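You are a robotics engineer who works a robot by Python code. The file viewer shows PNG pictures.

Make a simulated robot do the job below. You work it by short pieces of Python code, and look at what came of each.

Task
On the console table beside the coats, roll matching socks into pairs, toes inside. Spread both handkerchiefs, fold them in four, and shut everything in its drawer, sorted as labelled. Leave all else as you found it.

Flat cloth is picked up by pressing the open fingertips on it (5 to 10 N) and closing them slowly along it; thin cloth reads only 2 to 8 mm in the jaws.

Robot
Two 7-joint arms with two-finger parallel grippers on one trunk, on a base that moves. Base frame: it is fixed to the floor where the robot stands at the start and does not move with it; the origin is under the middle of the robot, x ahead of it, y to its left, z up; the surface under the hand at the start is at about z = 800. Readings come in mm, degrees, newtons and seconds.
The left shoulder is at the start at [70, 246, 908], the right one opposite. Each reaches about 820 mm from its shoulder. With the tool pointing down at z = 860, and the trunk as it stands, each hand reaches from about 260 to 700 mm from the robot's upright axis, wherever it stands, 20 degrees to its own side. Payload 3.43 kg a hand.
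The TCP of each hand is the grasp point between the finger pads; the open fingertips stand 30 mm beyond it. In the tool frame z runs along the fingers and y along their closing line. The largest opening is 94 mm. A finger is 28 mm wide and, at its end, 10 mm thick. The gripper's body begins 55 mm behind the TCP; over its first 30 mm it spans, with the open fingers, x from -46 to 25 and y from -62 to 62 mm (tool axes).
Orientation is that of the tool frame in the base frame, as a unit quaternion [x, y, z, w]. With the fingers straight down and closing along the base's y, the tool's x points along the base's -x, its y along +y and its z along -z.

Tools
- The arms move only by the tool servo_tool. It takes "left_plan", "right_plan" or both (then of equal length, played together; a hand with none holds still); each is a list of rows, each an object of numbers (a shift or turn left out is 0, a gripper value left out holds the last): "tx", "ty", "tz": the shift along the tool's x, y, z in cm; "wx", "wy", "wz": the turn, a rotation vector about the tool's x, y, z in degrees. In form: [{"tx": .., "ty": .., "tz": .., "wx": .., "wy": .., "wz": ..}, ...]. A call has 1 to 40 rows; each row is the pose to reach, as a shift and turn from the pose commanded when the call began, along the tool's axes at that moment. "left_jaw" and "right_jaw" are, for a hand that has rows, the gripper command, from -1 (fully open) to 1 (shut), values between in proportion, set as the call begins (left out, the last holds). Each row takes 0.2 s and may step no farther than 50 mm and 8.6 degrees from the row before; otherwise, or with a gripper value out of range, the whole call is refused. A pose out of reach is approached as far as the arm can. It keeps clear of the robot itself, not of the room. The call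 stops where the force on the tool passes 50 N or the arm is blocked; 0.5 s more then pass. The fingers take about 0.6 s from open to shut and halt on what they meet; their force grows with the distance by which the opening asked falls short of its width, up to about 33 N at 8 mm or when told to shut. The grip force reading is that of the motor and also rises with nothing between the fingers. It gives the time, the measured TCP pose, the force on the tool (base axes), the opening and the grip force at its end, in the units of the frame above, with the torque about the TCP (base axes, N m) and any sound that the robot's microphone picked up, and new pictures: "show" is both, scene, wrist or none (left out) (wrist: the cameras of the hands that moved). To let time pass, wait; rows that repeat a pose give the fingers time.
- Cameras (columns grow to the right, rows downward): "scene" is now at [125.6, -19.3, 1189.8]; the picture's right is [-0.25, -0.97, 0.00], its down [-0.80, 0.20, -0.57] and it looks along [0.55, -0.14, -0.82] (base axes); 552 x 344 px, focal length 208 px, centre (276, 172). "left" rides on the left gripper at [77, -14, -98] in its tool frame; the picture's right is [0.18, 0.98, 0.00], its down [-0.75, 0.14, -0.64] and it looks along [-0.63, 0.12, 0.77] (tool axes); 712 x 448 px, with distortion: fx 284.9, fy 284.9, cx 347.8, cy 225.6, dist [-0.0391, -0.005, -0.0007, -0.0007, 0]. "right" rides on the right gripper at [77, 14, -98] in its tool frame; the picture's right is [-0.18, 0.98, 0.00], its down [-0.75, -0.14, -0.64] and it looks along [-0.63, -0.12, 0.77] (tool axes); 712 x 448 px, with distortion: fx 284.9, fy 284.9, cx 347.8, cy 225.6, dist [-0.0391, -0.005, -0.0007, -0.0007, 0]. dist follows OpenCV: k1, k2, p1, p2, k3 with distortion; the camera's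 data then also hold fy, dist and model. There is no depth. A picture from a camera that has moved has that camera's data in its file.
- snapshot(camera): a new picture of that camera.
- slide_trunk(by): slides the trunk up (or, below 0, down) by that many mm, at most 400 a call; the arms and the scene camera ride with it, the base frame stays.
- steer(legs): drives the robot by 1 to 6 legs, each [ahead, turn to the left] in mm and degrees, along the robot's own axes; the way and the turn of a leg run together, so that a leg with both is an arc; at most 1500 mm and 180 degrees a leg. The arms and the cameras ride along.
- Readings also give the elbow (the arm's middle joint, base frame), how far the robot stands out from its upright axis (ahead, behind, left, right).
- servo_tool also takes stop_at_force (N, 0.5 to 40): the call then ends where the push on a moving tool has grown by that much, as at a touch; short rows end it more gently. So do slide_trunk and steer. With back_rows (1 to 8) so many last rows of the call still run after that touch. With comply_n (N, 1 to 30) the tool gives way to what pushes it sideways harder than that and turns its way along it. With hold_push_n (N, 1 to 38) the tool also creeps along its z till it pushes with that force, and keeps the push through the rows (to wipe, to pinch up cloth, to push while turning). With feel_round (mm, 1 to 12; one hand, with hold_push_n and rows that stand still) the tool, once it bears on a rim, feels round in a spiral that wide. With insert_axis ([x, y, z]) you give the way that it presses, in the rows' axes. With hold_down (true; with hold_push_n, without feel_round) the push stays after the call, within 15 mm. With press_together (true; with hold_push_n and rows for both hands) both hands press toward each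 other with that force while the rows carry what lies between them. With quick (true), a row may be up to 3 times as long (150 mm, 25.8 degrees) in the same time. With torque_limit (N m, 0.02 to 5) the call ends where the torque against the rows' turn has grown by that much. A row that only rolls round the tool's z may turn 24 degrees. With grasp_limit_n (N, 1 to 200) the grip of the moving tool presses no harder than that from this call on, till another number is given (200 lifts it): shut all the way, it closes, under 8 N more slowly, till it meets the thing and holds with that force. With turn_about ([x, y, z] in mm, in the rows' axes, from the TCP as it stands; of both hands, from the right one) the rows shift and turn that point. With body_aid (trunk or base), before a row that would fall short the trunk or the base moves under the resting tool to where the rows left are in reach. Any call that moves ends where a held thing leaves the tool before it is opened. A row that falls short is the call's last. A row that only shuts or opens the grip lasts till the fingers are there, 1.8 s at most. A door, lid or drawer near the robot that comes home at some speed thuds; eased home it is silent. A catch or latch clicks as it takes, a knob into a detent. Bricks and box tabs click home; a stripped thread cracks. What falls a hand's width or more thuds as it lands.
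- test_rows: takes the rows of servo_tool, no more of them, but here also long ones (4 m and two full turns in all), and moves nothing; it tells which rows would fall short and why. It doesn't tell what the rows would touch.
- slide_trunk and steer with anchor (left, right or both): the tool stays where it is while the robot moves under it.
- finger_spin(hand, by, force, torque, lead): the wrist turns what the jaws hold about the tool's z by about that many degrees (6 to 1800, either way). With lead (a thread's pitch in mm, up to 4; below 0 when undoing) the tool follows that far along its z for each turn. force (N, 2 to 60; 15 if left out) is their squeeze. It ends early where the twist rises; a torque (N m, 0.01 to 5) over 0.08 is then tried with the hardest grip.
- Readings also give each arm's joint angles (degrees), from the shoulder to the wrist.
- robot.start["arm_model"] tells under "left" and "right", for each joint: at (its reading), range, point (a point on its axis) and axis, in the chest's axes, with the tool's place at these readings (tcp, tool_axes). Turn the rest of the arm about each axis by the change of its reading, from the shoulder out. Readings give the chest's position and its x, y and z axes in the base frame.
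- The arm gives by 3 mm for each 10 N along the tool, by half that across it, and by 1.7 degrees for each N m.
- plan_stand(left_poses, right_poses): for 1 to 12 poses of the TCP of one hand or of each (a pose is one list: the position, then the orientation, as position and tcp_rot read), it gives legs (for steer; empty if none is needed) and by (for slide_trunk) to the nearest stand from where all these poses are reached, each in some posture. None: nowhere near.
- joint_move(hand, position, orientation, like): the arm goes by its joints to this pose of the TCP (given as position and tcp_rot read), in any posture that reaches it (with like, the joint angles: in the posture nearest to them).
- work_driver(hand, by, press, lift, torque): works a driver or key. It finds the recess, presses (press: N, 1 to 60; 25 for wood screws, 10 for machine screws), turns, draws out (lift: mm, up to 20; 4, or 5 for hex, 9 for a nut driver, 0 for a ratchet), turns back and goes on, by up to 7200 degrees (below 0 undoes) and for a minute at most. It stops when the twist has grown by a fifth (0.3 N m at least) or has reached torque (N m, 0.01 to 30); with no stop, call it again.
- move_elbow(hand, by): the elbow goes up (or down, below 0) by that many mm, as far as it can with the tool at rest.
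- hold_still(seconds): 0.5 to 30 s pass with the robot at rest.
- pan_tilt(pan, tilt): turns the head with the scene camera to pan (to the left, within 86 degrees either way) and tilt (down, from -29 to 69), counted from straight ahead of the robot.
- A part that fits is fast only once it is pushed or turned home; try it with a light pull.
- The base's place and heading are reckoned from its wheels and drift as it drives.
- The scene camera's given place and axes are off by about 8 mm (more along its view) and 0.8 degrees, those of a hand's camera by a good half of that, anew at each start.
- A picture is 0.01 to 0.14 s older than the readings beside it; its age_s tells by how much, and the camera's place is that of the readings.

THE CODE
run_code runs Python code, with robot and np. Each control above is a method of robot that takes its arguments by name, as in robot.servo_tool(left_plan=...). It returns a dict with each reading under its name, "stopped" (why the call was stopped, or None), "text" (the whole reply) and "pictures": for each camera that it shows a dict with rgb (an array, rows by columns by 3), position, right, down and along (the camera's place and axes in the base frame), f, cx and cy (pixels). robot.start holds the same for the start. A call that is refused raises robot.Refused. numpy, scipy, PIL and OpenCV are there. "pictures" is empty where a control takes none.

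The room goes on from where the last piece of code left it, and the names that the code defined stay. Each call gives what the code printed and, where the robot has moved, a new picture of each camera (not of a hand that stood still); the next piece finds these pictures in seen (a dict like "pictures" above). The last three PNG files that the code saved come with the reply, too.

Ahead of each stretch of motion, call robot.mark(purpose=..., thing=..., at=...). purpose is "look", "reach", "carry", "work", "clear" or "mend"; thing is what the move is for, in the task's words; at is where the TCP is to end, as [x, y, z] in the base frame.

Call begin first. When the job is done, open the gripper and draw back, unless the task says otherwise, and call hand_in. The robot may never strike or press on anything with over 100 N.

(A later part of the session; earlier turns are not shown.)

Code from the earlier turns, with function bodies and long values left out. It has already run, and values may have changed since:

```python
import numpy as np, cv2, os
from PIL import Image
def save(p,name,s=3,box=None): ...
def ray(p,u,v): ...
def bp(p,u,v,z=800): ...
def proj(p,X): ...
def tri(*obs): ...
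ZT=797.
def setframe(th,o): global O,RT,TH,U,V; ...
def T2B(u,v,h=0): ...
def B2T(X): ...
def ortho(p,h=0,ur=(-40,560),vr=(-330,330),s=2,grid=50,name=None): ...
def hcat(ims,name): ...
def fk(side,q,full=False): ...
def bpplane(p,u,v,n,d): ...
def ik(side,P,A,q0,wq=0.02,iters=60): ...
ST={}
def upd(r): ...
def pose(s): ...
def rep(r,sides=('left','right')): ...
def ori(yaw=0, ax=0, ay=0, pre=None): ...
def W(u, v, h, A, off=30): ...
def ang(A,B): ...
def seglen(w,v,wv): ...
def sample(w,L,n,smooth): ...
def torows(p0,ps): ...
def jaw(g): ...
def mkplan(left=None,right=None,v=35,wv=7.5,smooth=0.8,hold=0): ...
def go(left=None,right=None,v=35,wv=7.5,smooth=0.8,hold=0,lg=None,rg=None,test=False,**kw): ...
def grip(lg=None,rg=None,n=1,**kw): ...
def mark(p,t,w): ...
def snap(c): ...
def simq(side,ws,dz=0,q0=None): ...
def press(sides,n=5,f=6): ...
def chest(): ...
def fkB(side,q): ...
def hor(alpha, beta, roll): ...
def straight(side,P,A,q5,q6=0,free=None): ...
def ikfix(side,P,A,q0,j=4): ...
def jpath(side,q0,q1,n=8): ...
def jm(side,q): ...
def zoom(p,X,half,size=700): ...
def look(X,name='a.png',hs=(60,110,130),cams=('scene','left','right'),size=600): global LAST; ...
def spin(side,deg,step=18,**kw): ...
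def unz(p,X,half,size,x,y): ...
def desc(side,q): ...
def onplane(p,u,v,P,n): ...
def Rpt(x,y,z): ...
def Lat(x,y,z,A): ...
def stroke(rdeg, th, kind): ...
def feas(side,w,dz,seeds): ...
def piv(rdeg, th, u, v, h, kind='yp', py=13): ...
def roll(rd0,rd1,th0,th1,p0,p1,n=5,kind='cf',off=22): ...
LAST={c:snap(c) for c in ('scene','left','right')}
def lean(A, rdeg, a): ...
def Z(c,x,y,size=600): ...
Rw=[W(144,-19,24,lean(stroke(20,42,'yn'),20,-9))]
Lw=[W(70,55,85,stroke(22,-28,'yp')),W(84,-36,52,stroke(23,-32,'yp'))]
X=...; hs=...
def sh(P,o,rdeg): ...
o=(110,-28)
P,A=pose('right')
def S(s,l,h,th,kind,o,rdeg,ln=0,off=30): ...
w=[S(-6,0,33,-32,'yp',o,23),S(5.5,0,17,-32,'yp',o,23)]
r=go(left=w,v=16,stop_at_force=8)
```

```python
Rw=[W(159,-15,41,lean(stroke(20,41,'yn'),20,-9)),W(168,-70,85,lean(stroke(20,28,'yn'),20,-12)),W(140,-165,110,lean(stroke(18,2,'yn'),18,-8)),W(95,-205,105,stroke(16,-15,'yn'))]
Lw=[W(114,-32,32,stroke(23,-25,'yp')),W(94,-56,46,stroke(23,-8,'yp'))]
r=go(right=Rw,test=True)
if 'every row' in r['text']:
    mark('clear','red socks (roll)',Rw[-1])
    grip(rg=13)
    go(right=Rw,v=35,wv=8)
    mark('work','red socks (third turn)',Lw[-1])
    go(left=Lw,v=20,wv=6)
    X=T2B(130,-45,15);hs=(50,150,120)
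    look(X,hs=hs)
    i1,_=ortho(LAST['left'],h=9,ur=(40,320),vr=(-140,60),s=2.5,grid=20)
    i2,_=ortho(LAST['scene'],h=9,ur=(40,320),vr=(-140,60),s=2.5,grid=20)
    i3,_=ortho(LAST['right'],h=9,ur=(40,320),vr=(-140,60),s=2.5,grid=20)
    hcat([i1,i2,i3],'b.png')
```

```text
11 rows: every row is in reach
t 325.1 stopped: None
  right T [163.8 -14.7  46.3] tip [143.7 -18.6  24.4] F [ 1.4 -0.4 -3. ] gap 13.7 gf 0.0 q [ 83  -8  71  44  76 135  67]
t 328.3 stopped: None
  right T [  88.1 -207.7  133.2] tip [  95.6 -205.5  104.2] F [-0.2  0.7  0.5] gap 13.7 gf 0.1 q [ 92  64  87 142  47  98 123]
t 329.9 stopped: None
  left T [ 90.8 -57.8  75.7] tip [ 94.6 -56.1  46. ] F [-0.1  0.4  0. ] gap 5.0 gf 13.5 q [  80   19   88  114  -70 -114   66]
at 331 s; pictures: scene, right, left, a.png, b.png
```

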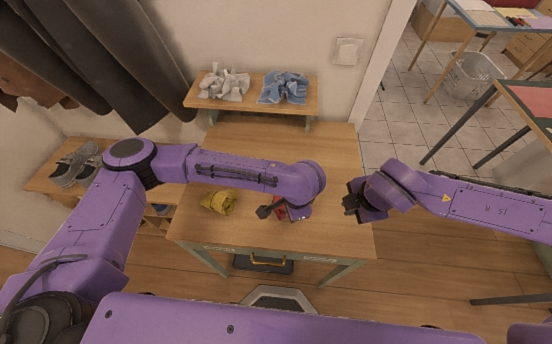

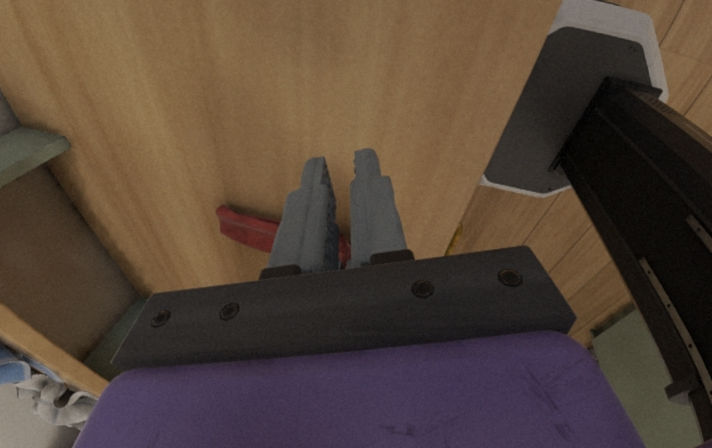

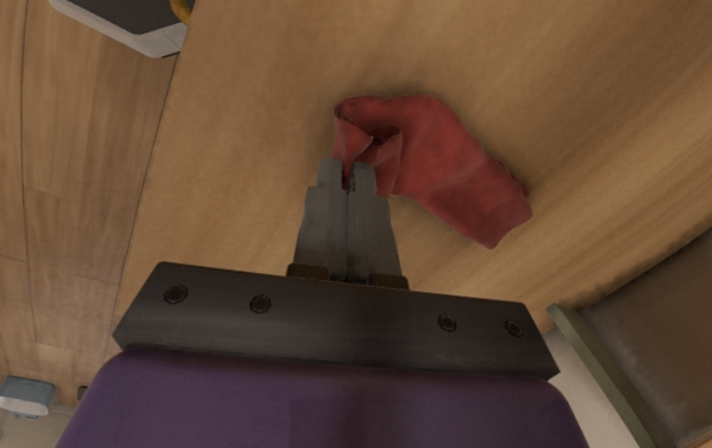

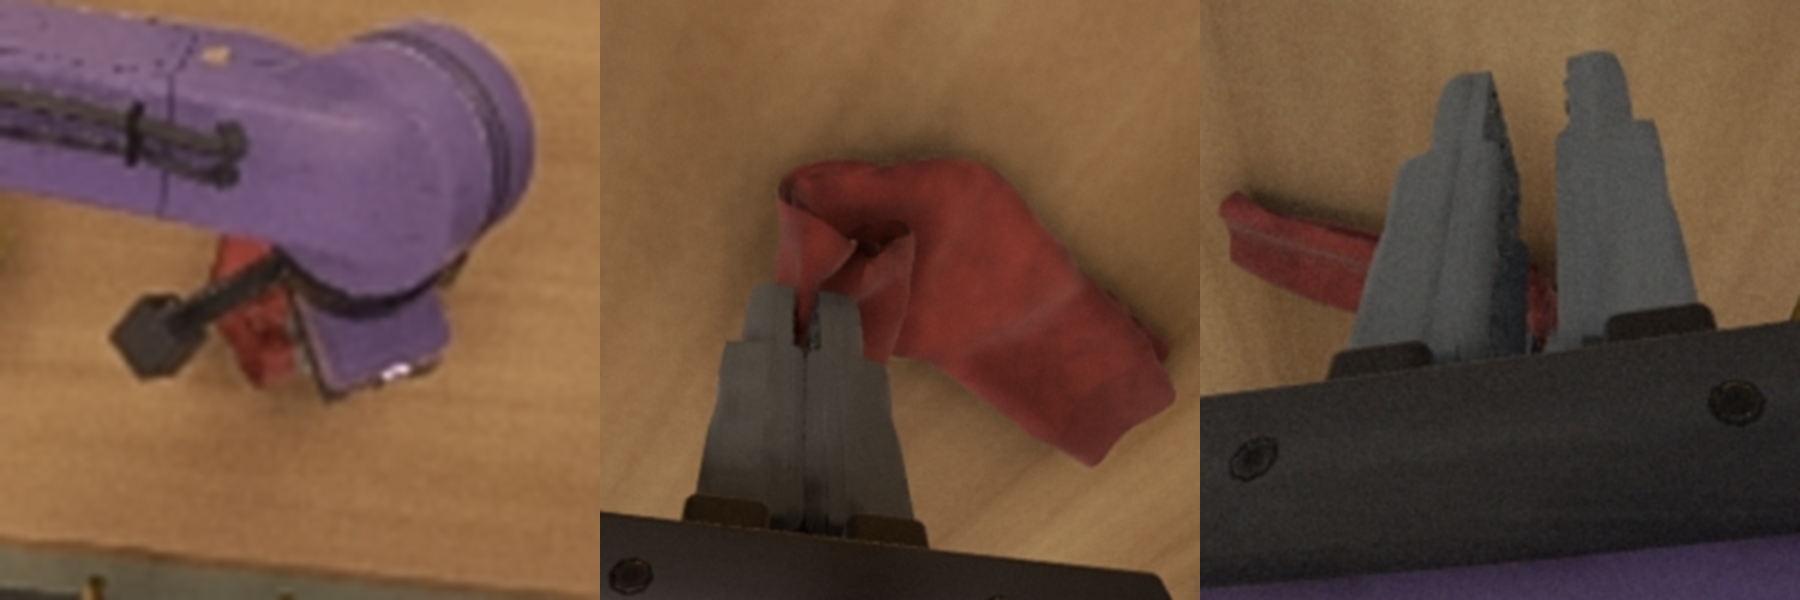

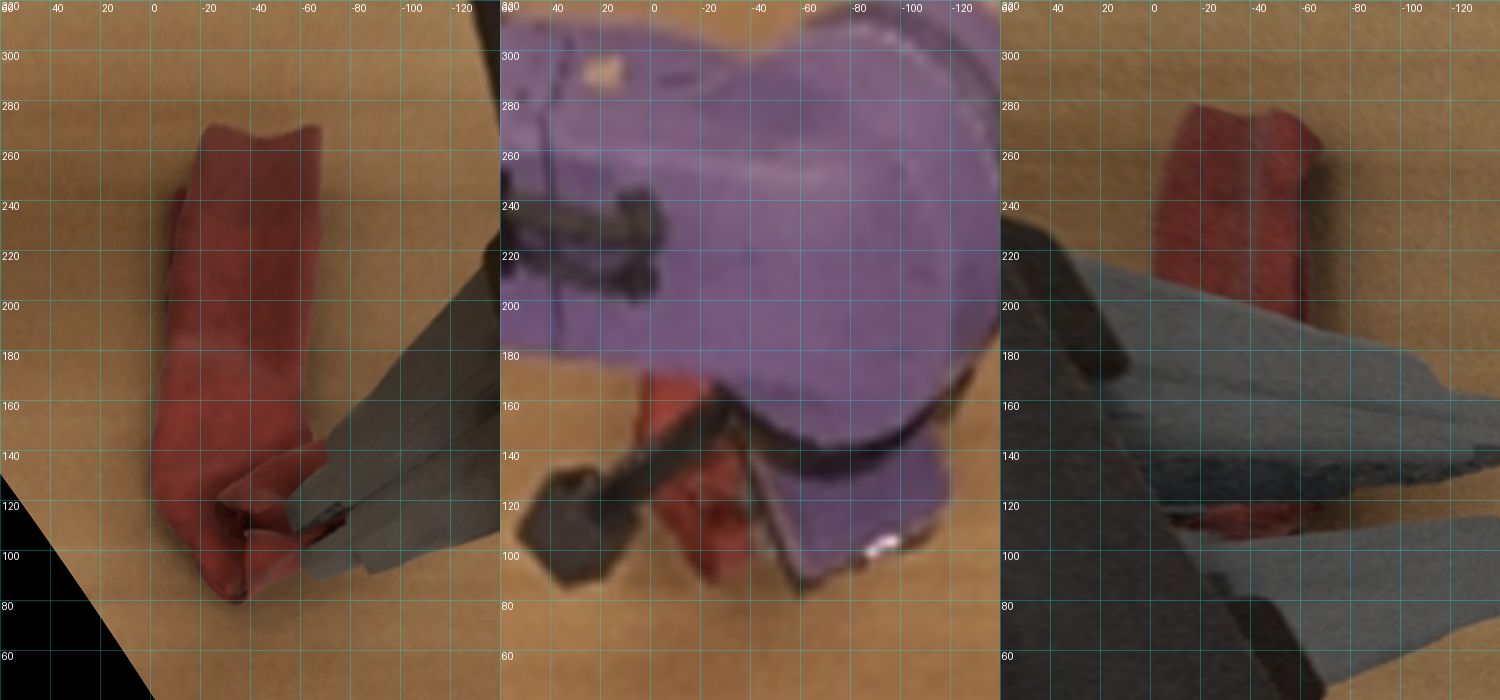

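```python
Lw=[W(66,-60,46,stroke(22,-4,'yp')),W(86,-51,55,lean(stroke(14,15,'yp'),14,2)),W(117,-41,47,lean(stroke(5,32,'yp'),5,5)),W(139,-36,31,lean(stroke(0,42,'yp'),0,8))]
r=go(left=Lw,test=True)
if 'every row' in r['text']:
    mark('work','red socks (third turn)',Lw[-1])
    go(left=Lw,v=20,wv=6)
    X=T2B(120,-35,15);hs=(30,110,70)
    look(X,hs=hs)
    i1,_=ortho(LAST['left'],h=9,ur=(40,280),vr=(-120,40),s=3,grid=20)
    i2,_=ortho(LAST['scene'],h=15,ur=(40,280),vr=(-120,40),s=3,grid=20)
    hcat([i1,i2],'b.png')
```

```text
10 rows: every row is in reach
t 334.0 stopped: None
  left T [158.2 -32.6  53.4] tip [138.3 -35.7  31.2] F [0.4 0.9 0.2] gap 4.0 gf 15.0 q [  70   13   98   67  -22 -132   13]
at 334 s; pictures: scene, left, a.png, b.png
```

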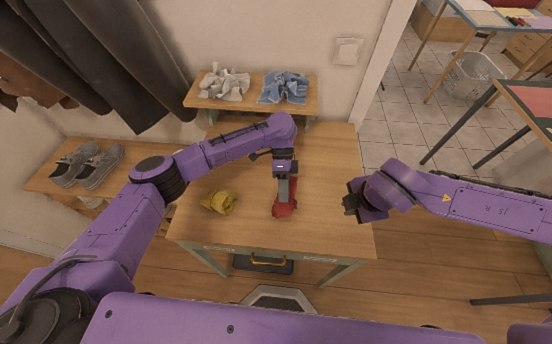

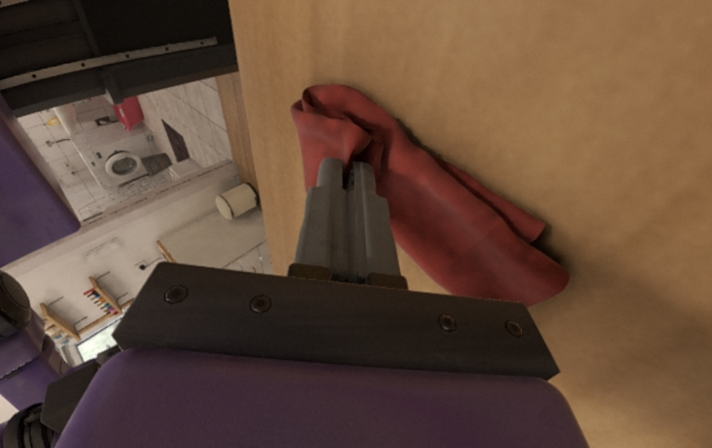

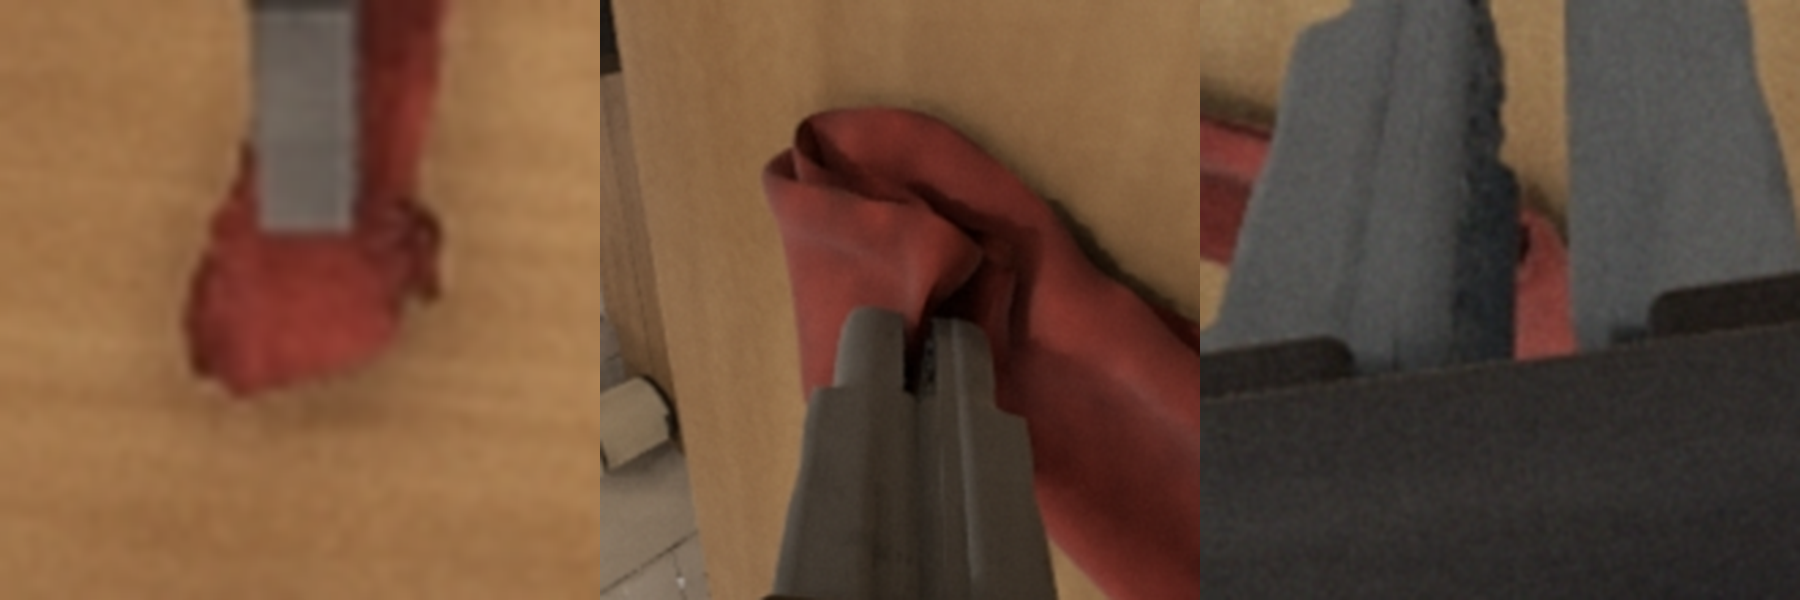

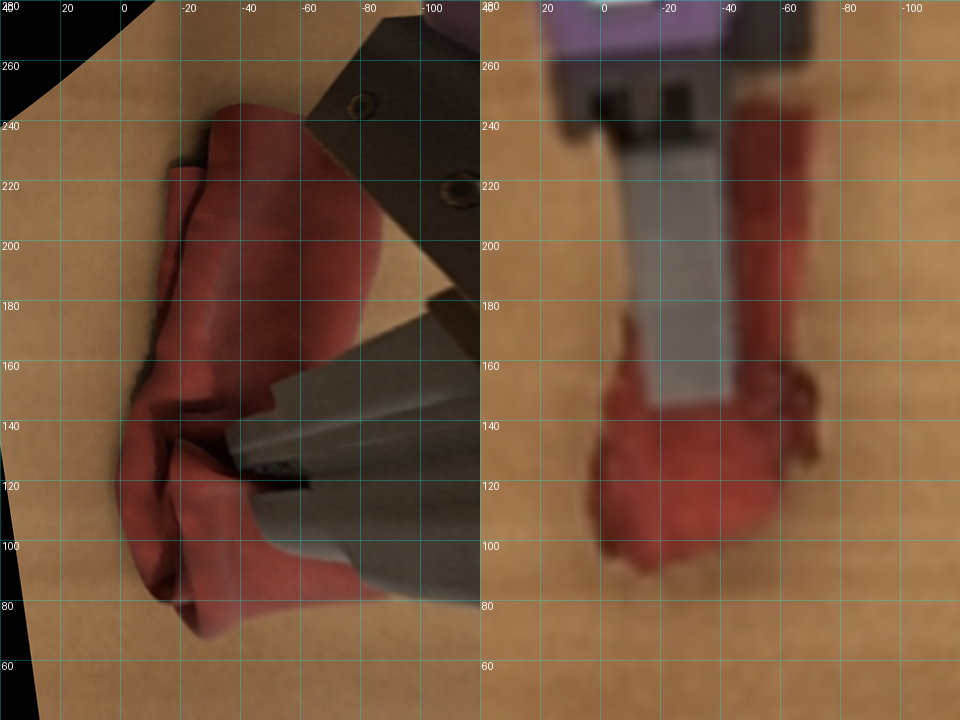

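```python
Lw=[W(154,-40,29,lean(stroke(-2,42,'yp'),-2,9))]
Rw=[W(72,-120,90,stroke(17,-26,'yn')),W(78,-46,58,stroke(16,-36,'yn'))]
r=go(left=Lw,right=Rw,test=True)
if 'every row' in r['text']:
    mark('reach','red socks (rear of the roll)',Rw[-1])
    go(left=Lw,right=Rw,v=28,wv=6,rg=38)
    X=T2B(125,-35,18);hs=(30,110,80)
    look(X,hs=hs)
    def bright(im,g=0.6):return Image.fromarray((255*(np.array(im)/255.)**g).astype('u1'))
    hcat([bright(zoom(LAST['left'],X,100,850)),bright(zoom(LAST['right'],X,80,850))],'b.png')
```

```text
7 rows: right hand would fall short: row 2, 3, 4, 5 (row 2: joint 4 at its end (1 is at the shoulder); short by 17.0 mm and 2.0 degrees; another posture of the arm reaches the last pose; with body_aid the robot looks for a place from which the rows are in reach)
at 334 s; pictures: scene
```

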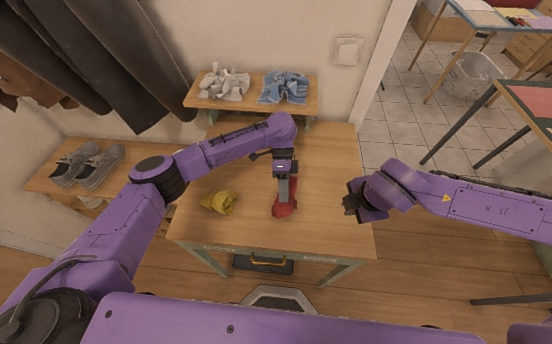

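```python
def bright(im,g=0.6):return Image.fromarray((255*(np.array(im)/255.)**g).astype('u1'))
Rw=[W(80,-110,78,stroke(16,-20,'yn')),W(80,-46,56,stroke(16,-34,'yn'))]
r=go(left=Lw,right=Rw,test=True)
if 'every row' in r['text']:
    mark('reach','red socks (rear of the roll)',Rw[-1])
    go(left=Lw,right=Rw,v=28,wv=6,rg=38)
    X=T2B(125,-35,18);hs=(30,110,80)
    look(X,hs=hs)
    hcat([bright(zoom(LAST['left'],X,100,850)),bright(zoom(LAST['right'],X,80,850))],'b.png')
```

```text
7 rows: every row is in reach
t 336.5 stopped: None
  left T [174.9 -37.5  51. ] tip [154.7 -40.3  29.1] F [-0.4  1.6  0. ] gap 4.0 gf 14.2 q [  71    9   98   59  -20 -136    9]
  right T [ 63.  -50.5  81.4] tip [ 79.2 -45.8  56.6] F [-0.2 -0.8  1. ] gap 37.6 gf 0.0 q [ 86  27  75 137   8 104 157]
at 336 s; pictures: scene, right, left, a.png, b.png
```

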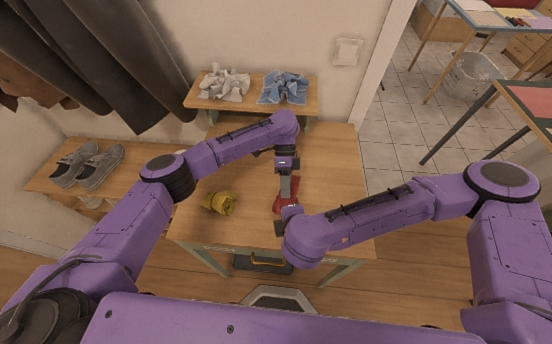

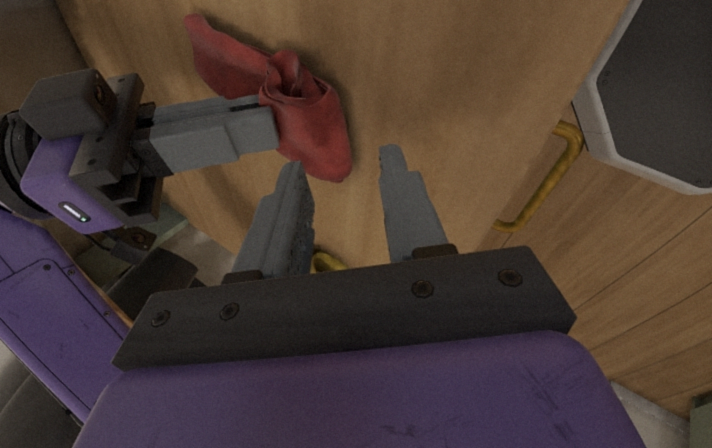

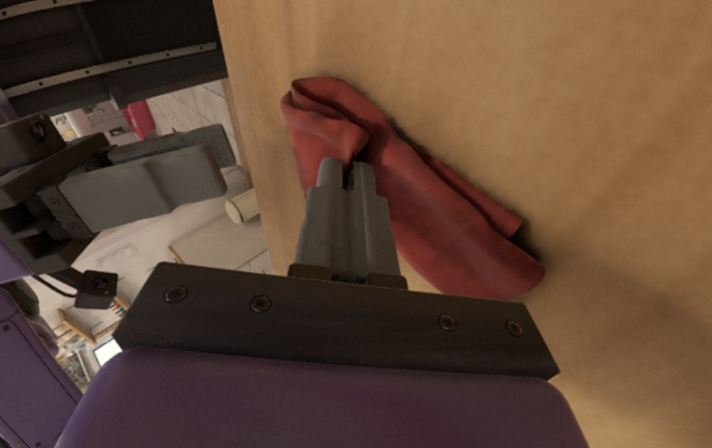

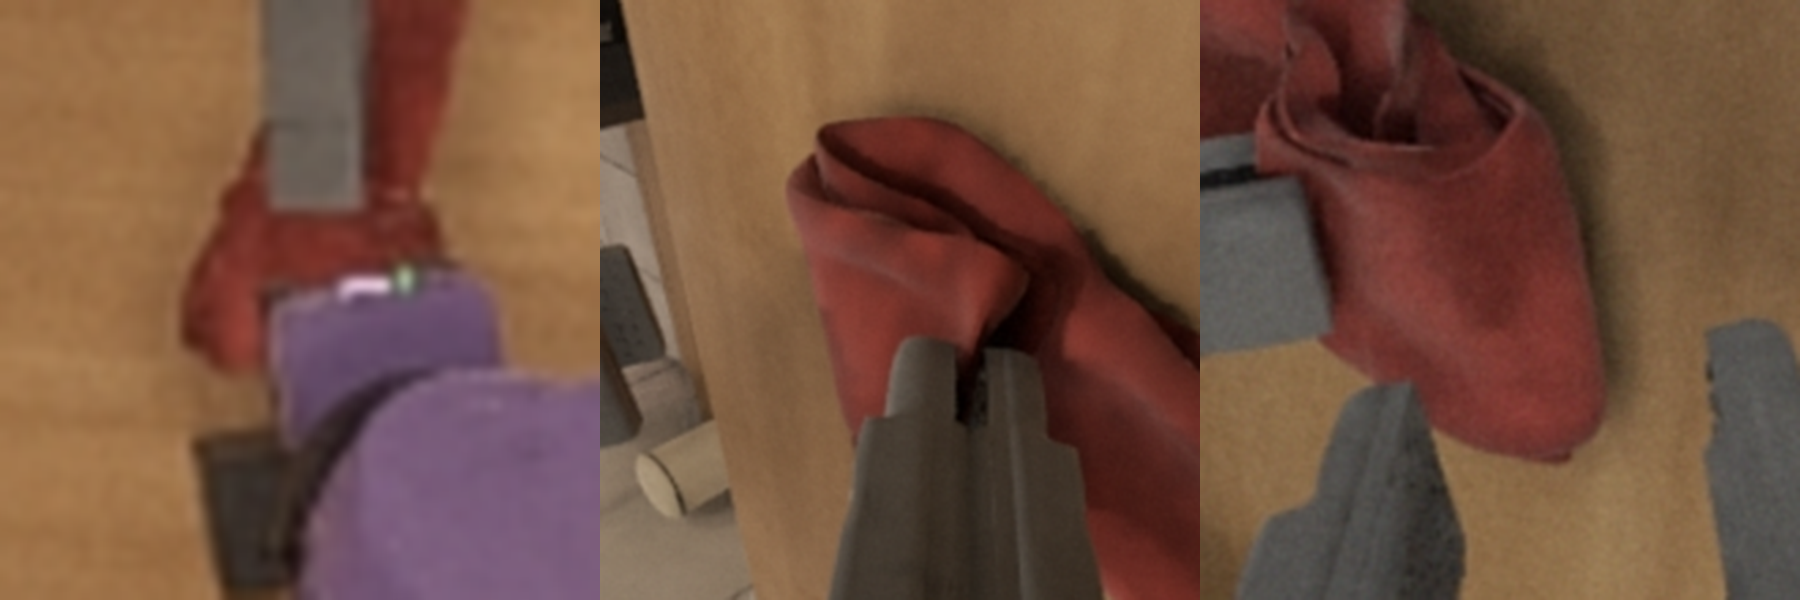

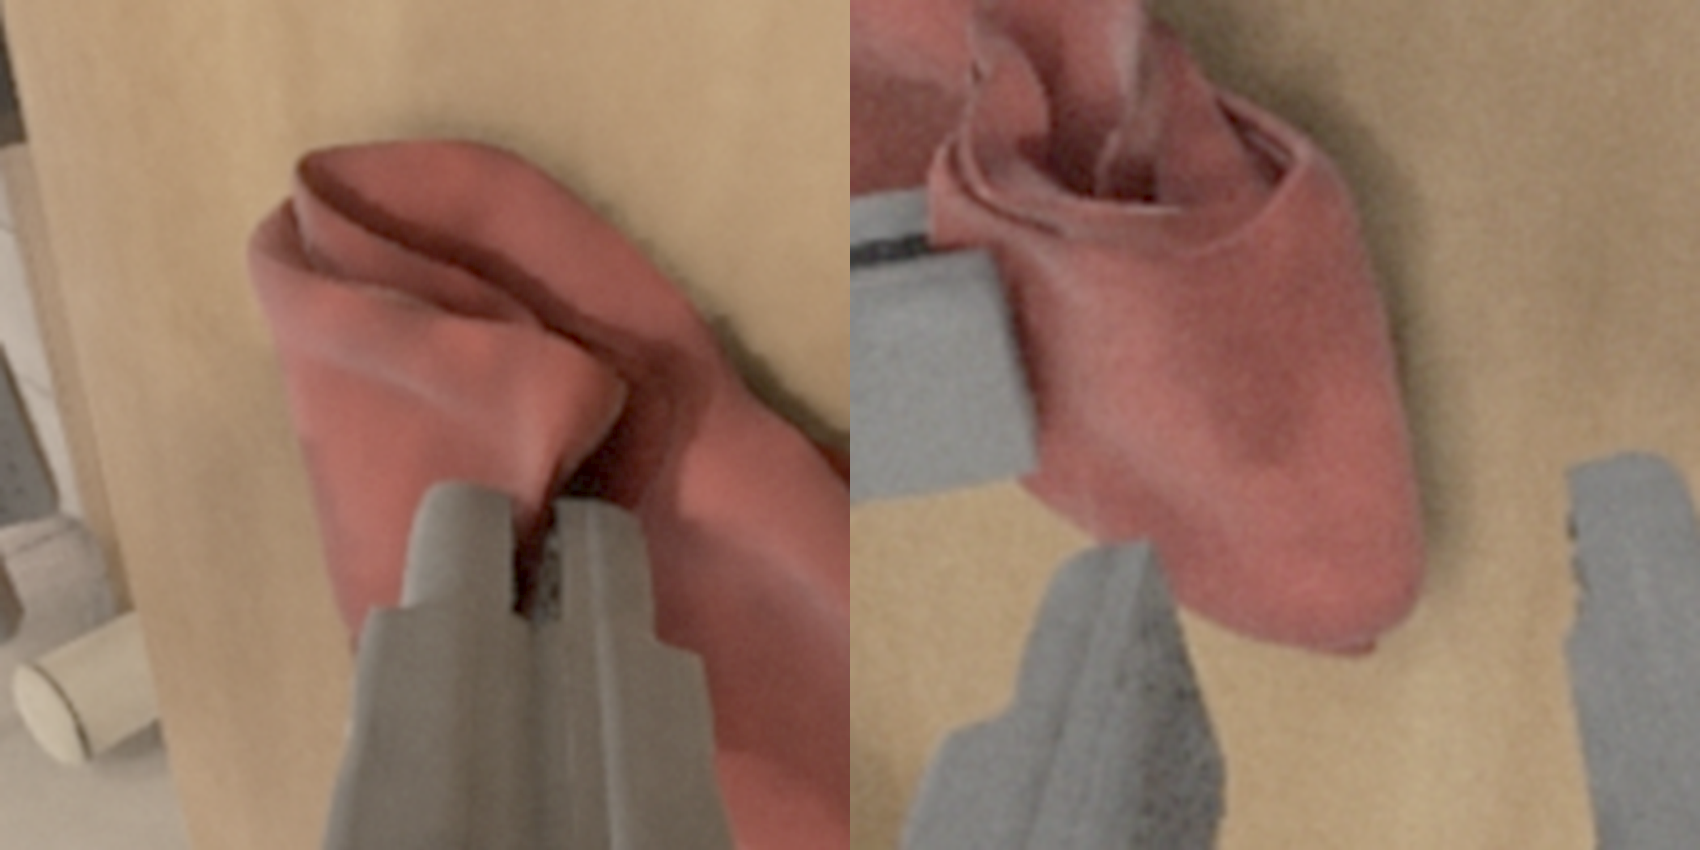

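```python
def Zb(c,x,y,half,size=850,x0=0):return (LAST[c],*unz(LAST[c],X,half,size,x-x0,y))
o=(105,-38);rd=12
for nm,z in (('L leftcorner',Zb('left',250,250,100)),('L inner leftcorner',Zb('left',298,165,100)),('L mid',Zb('left',295,420,100)),('L right',Zb('left',340,620,100)),('R right',Zb('right',1335,175,80,x0=850)),('R mid',Zb('right',1392,360,80,x0=850)),('R left',Zb('right',1422,560,80,x0=850))):
    print(nm,[sh(bp(*z,ZT+h),o,rd).tolist() for h in (8,14,20,26,32)])
P,A=pose('left');print('left tip',sh(P+30*A[:,2],o,rd))
i1,_=ortho(LAST['left'],h=9,ur=(60,280),vr=(-120,40),s=3,grid=20)
i2,_=ortho(LAST['scene'],h=15,ur=(60,280),vr=(-120,40),s=3,grid=20)
i3,_=ortho(LAST['right'],h=12,ur=(60,280),vr=(-120,40),s=3,grid=20)
hcat([bright(i1,.8),i2,bright(i3,.7)],'b.png')
```

```text
L leftcorner [[-27.7, 15.3, 8.0], [-18.4, 17.7, 14.0], [-9.1, 20.0, 20.0], [0.1, 22.4, 26.0], [9.4, 24.7, 32.0]]
L inner leftcorner [[-10.7, 28.5, 8.0], [-2.4, 30.1, 14.0], [6.0, 31.7, 20.0], [14.3, 33.4, 26.0], [22.6, 35.0, 32.0]]
L mid [[-25.8, -12.0, 8.0], [-16.6, -8.2, 14.0], [-7.5, -4.4, 20.0], [1.7, -0.5, 26.0], [10.8, 3.3, 32.0]]
L right [[-25.9, -50.8, 8.0], [-16.8, -44.9, 14.0], [-7.6, -39.0, 20.0], [1.6, -33.1, 26.0], [10.7, -27.2, 32.0]]
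R right [[12.6, -29.5, 8.0], [7.8, -31.8, 14.0], [3.0, -34.1, 20.0], [-1.7, -36.4, 26.0], [-6.5, -38.7, 32.0]]
R mid [[7.8, -7.5, 8.0], [3.3, -10.7, 14.0], [-1.3, -13.9, 20.0], [-5.9, -17.1, 26.0], [-10.4, -20.3, 32.0]]
R left [[7.2, 20.9, 8.0], [2.7, 16.5, 14.0], [-1.8, 12.2, 20.0], [-6.4, 7.8, 26.0], [-10.9, 3.4, 32.0]]
left tip [ 48.1 -12.5  29.1]
at 336 s; pictures: b.png
```

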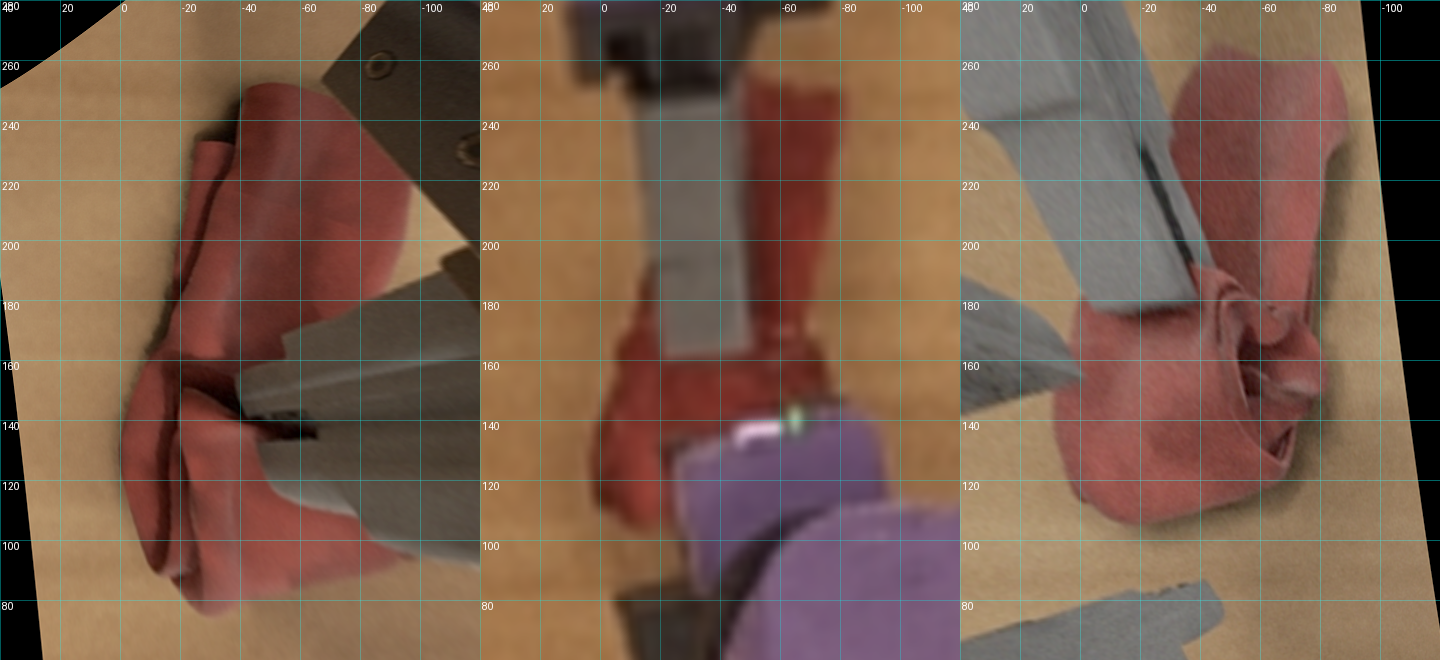

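```python
rd=13
w=[S(-4,-5,40,-37,'yn',o,rd),S(10,-5,23,-38,'yn',o,rd)]
mark('reach','red socks (rear of the roll)',w[-1])
r=go(right=w,v=16,stop_at_force=8)
if not r['stopped']:
    go(right=[S(23,-5,15,-38,'yn',o,rd)],v=14,rg=0,hold=1,grasp_limit_n=15)
look(X,hs=hs)
```

```text
t 339.0 stopped: None
  right T [ 98.1 -45.5  46.6] tip [116.1 -41.4  22.9] F [ 0.2 -0.   1.7] gap 37.6 gf 0.1 q [ 78  26  74 130  -2 103 156]
t 340.5 stopped: None
  right T [110.5 -41.5  39.4] tip [128.5 -37.2  15.8] F [-0.2 -0.7  2.4] gap 10.6 gf 3.4 q [ 77  26  75 127  -2 101 156]
at 340 s; pictures: scene, right, a.png
```

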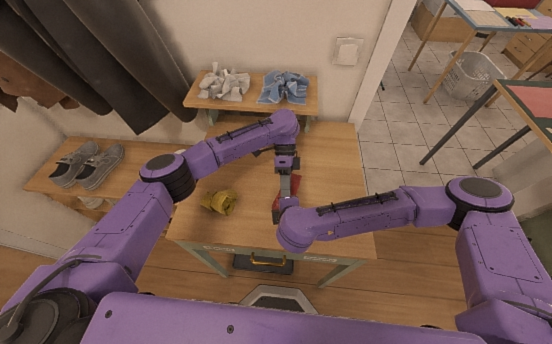

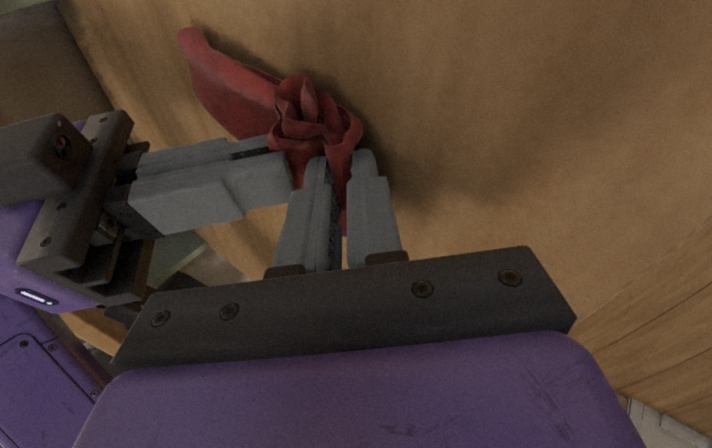

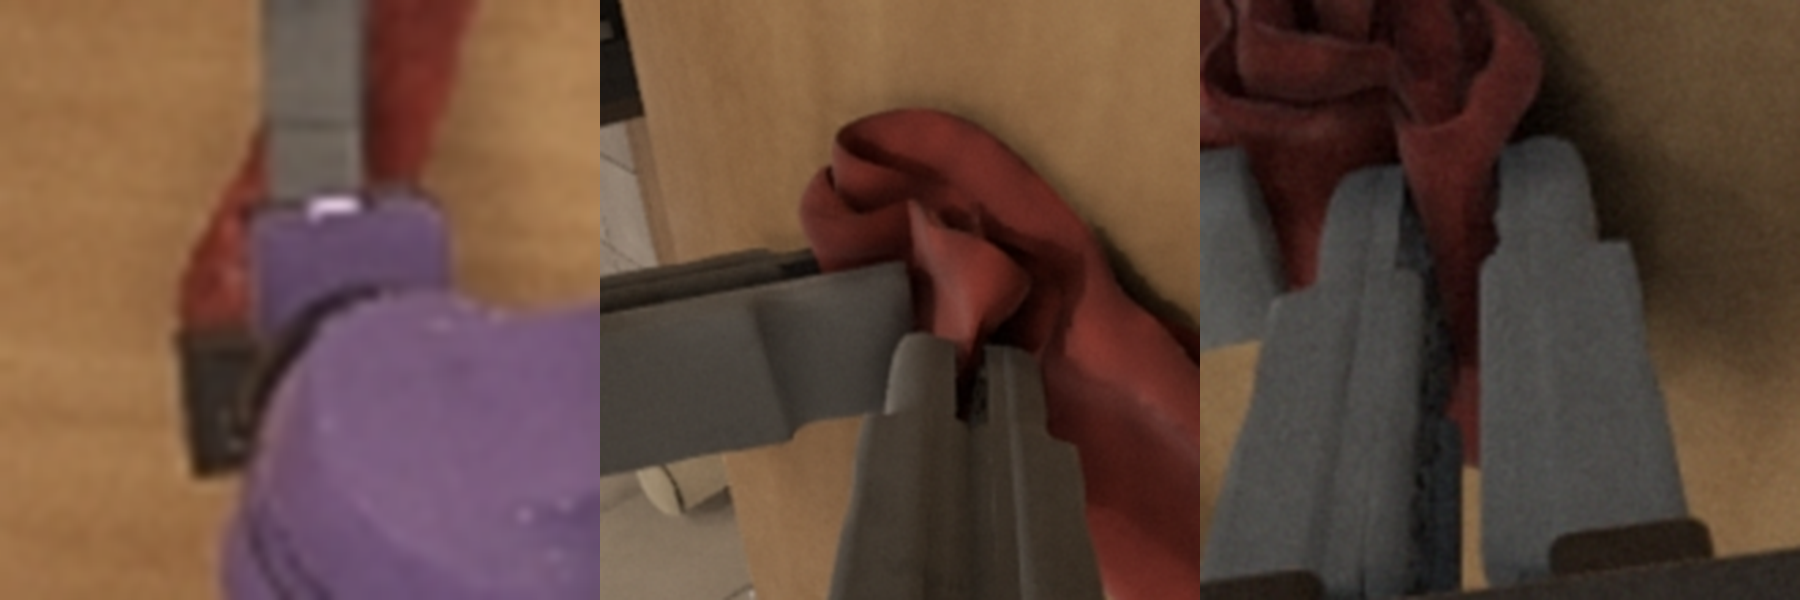

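```python
Lw=[W(168,-37,46,lean(stroke(-2,41,'yp'),-2,9)),W(172,25,90,lean(stroke(-2,28,'yp'),-2,12)),W(135,105,115,lean(stroke(0,5,'yp'),0,6)),W(92,115,105,stroke(2,-10,'yp'))]
Rw=[W(102,-46,38,stroke(13,-24,'yn')),W(72,-56,52,stroke(11,-4,'yn')),W(95,-56,59,lean(stroke(7,16,'yn'),7,-2)),W(122,-57,49,lean(stroke(3,33,'yn'),3,-5)),W(138,-58,33,lean(stroke(1,45,'yn'),1,-7))]
r=go(left=Lw,test=True)
if 'every row' in r['text']:
    mark('clear','red socks (roll)',Lw[-1])
    grip(lg=14)
    go(left=Lw,v=35,wv=8)
    r=go(right=Rw,test=True);print(ST['right_finger_gap'],ST['right_grasp_force'])
    if 'every row' in r['text'] and ST['right_grasp_force']>5:
        mark('work','red socks (fourth turn)',Rw[-1])
        go(right=Rw,v=20,wv=6)
    X=T2B(125,-50,20);hs=(30,70,110)
    look(X,hs=hs)
```

```text
10 rows: every row is in reach
t 341.2 stopped: None
  left T [174.8 -37.5  50.8] tip [154.6 -40.3  28.8] F [-0.3  1.6  0.2] gap 14.0 gf 0.0 q [  71    9   98   59  -20 -136    9]
t 343.7 stopped: None
  left T [ 86.6 114.6 134.6] tip [ 91.9 114.7 105.1] F [0.4 0.4 0.8] gap 14.0 gf 0.2 q [  70   58  109  139  -64 -120   30]
13 rows: every row is in reach
7.2 21.9
t 347.4 stopped: None
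  right T [159.  -60.9  54.3] tip [137.8 -58.5  33.2] F [ 0.9  0.1 -2.4] gap 6.7 gf 19.4 q [ 76  11  88  62  72 131  92]
at 347 s; pictures: scene, right, left, a.png
```

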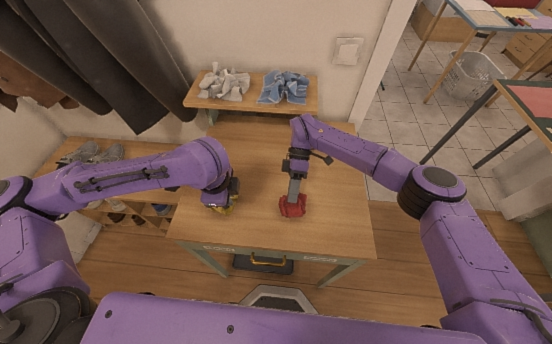

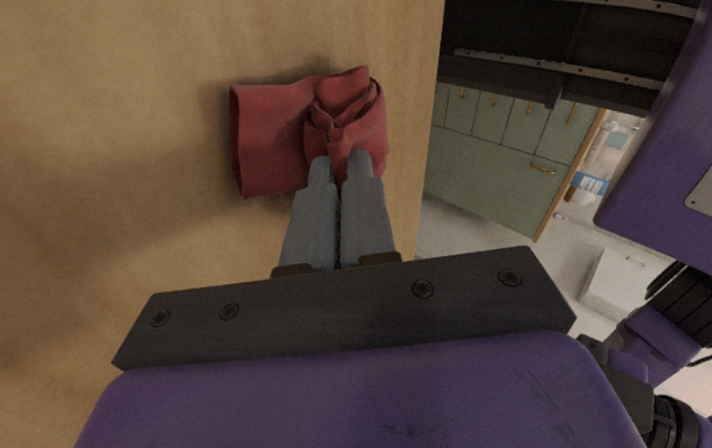

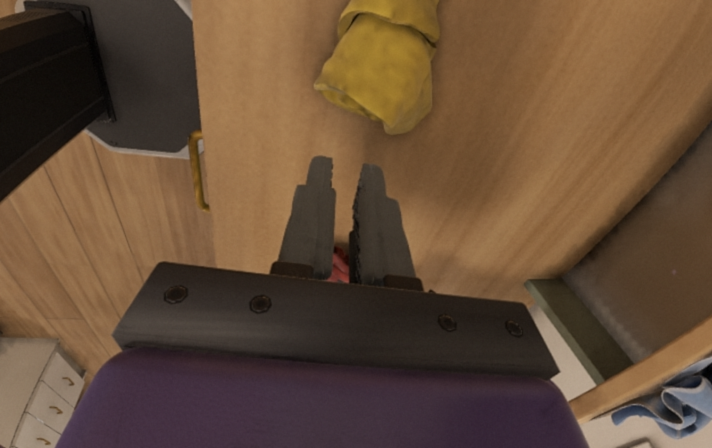

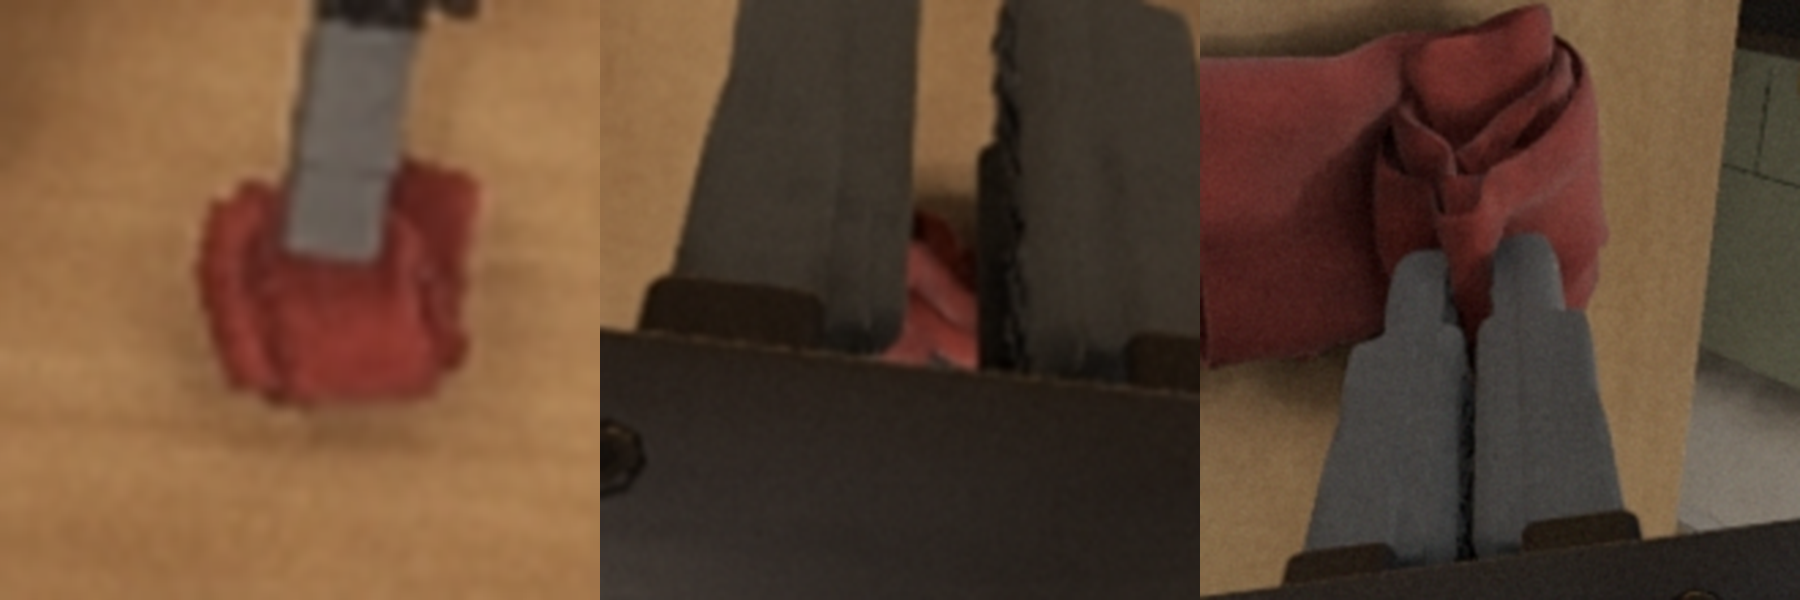

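```python
Rw=[W(148,-59,30,lean(stroke(0,45,'yn'),0,-7))]
Lw=[W(82,30,85,stroke(2,-20,'yp')),W(76,-52,62,stroke(1,-36,'yp'))]
r=go(left=Lw,right=Rw,test=True)
if 'every row' in r['text']:
    mark('reach','red socks (rear of the roll)',Lw[-1])
    go(left=Lw,right=Rw,v=28,wv=6,lg=46)
    X=T2B(130,-55,20);hs=(30,90,110)
    look(X,hs=hs)
    i1,_=ortho(LAST['left'],h=10,ur=(60,230),vr=(-120,10),s=4,grid=20)
    i3,_=ortho(LAST['right'],h=10,ur=(60,230),vr=(-120,10),s=4,grid=20)
    hcat([bright(i1,.8),bright(i3,.7)],'b.png')
```

```text
7 rows: every row is in reach
t 349.7 stopped: None
  left T [ 59.3 -51.8  85.8] tip [ 77.  -51.5  61.6] F [ 0.5 -0.5  0.8] gap 46.1 gf 0.0 q [  72   18   84  132  -92 -137   71]
  right T [169.2 -61.1  50.7] tip [147.9 -58.6  29.7] F [ 0.9 -0.3 -3.2] gap 6.7 gf 20.3 q [ 77   9  87  58  72 132  90]
at 350 s; pictures: scene, right, left, a.png, b.png
```

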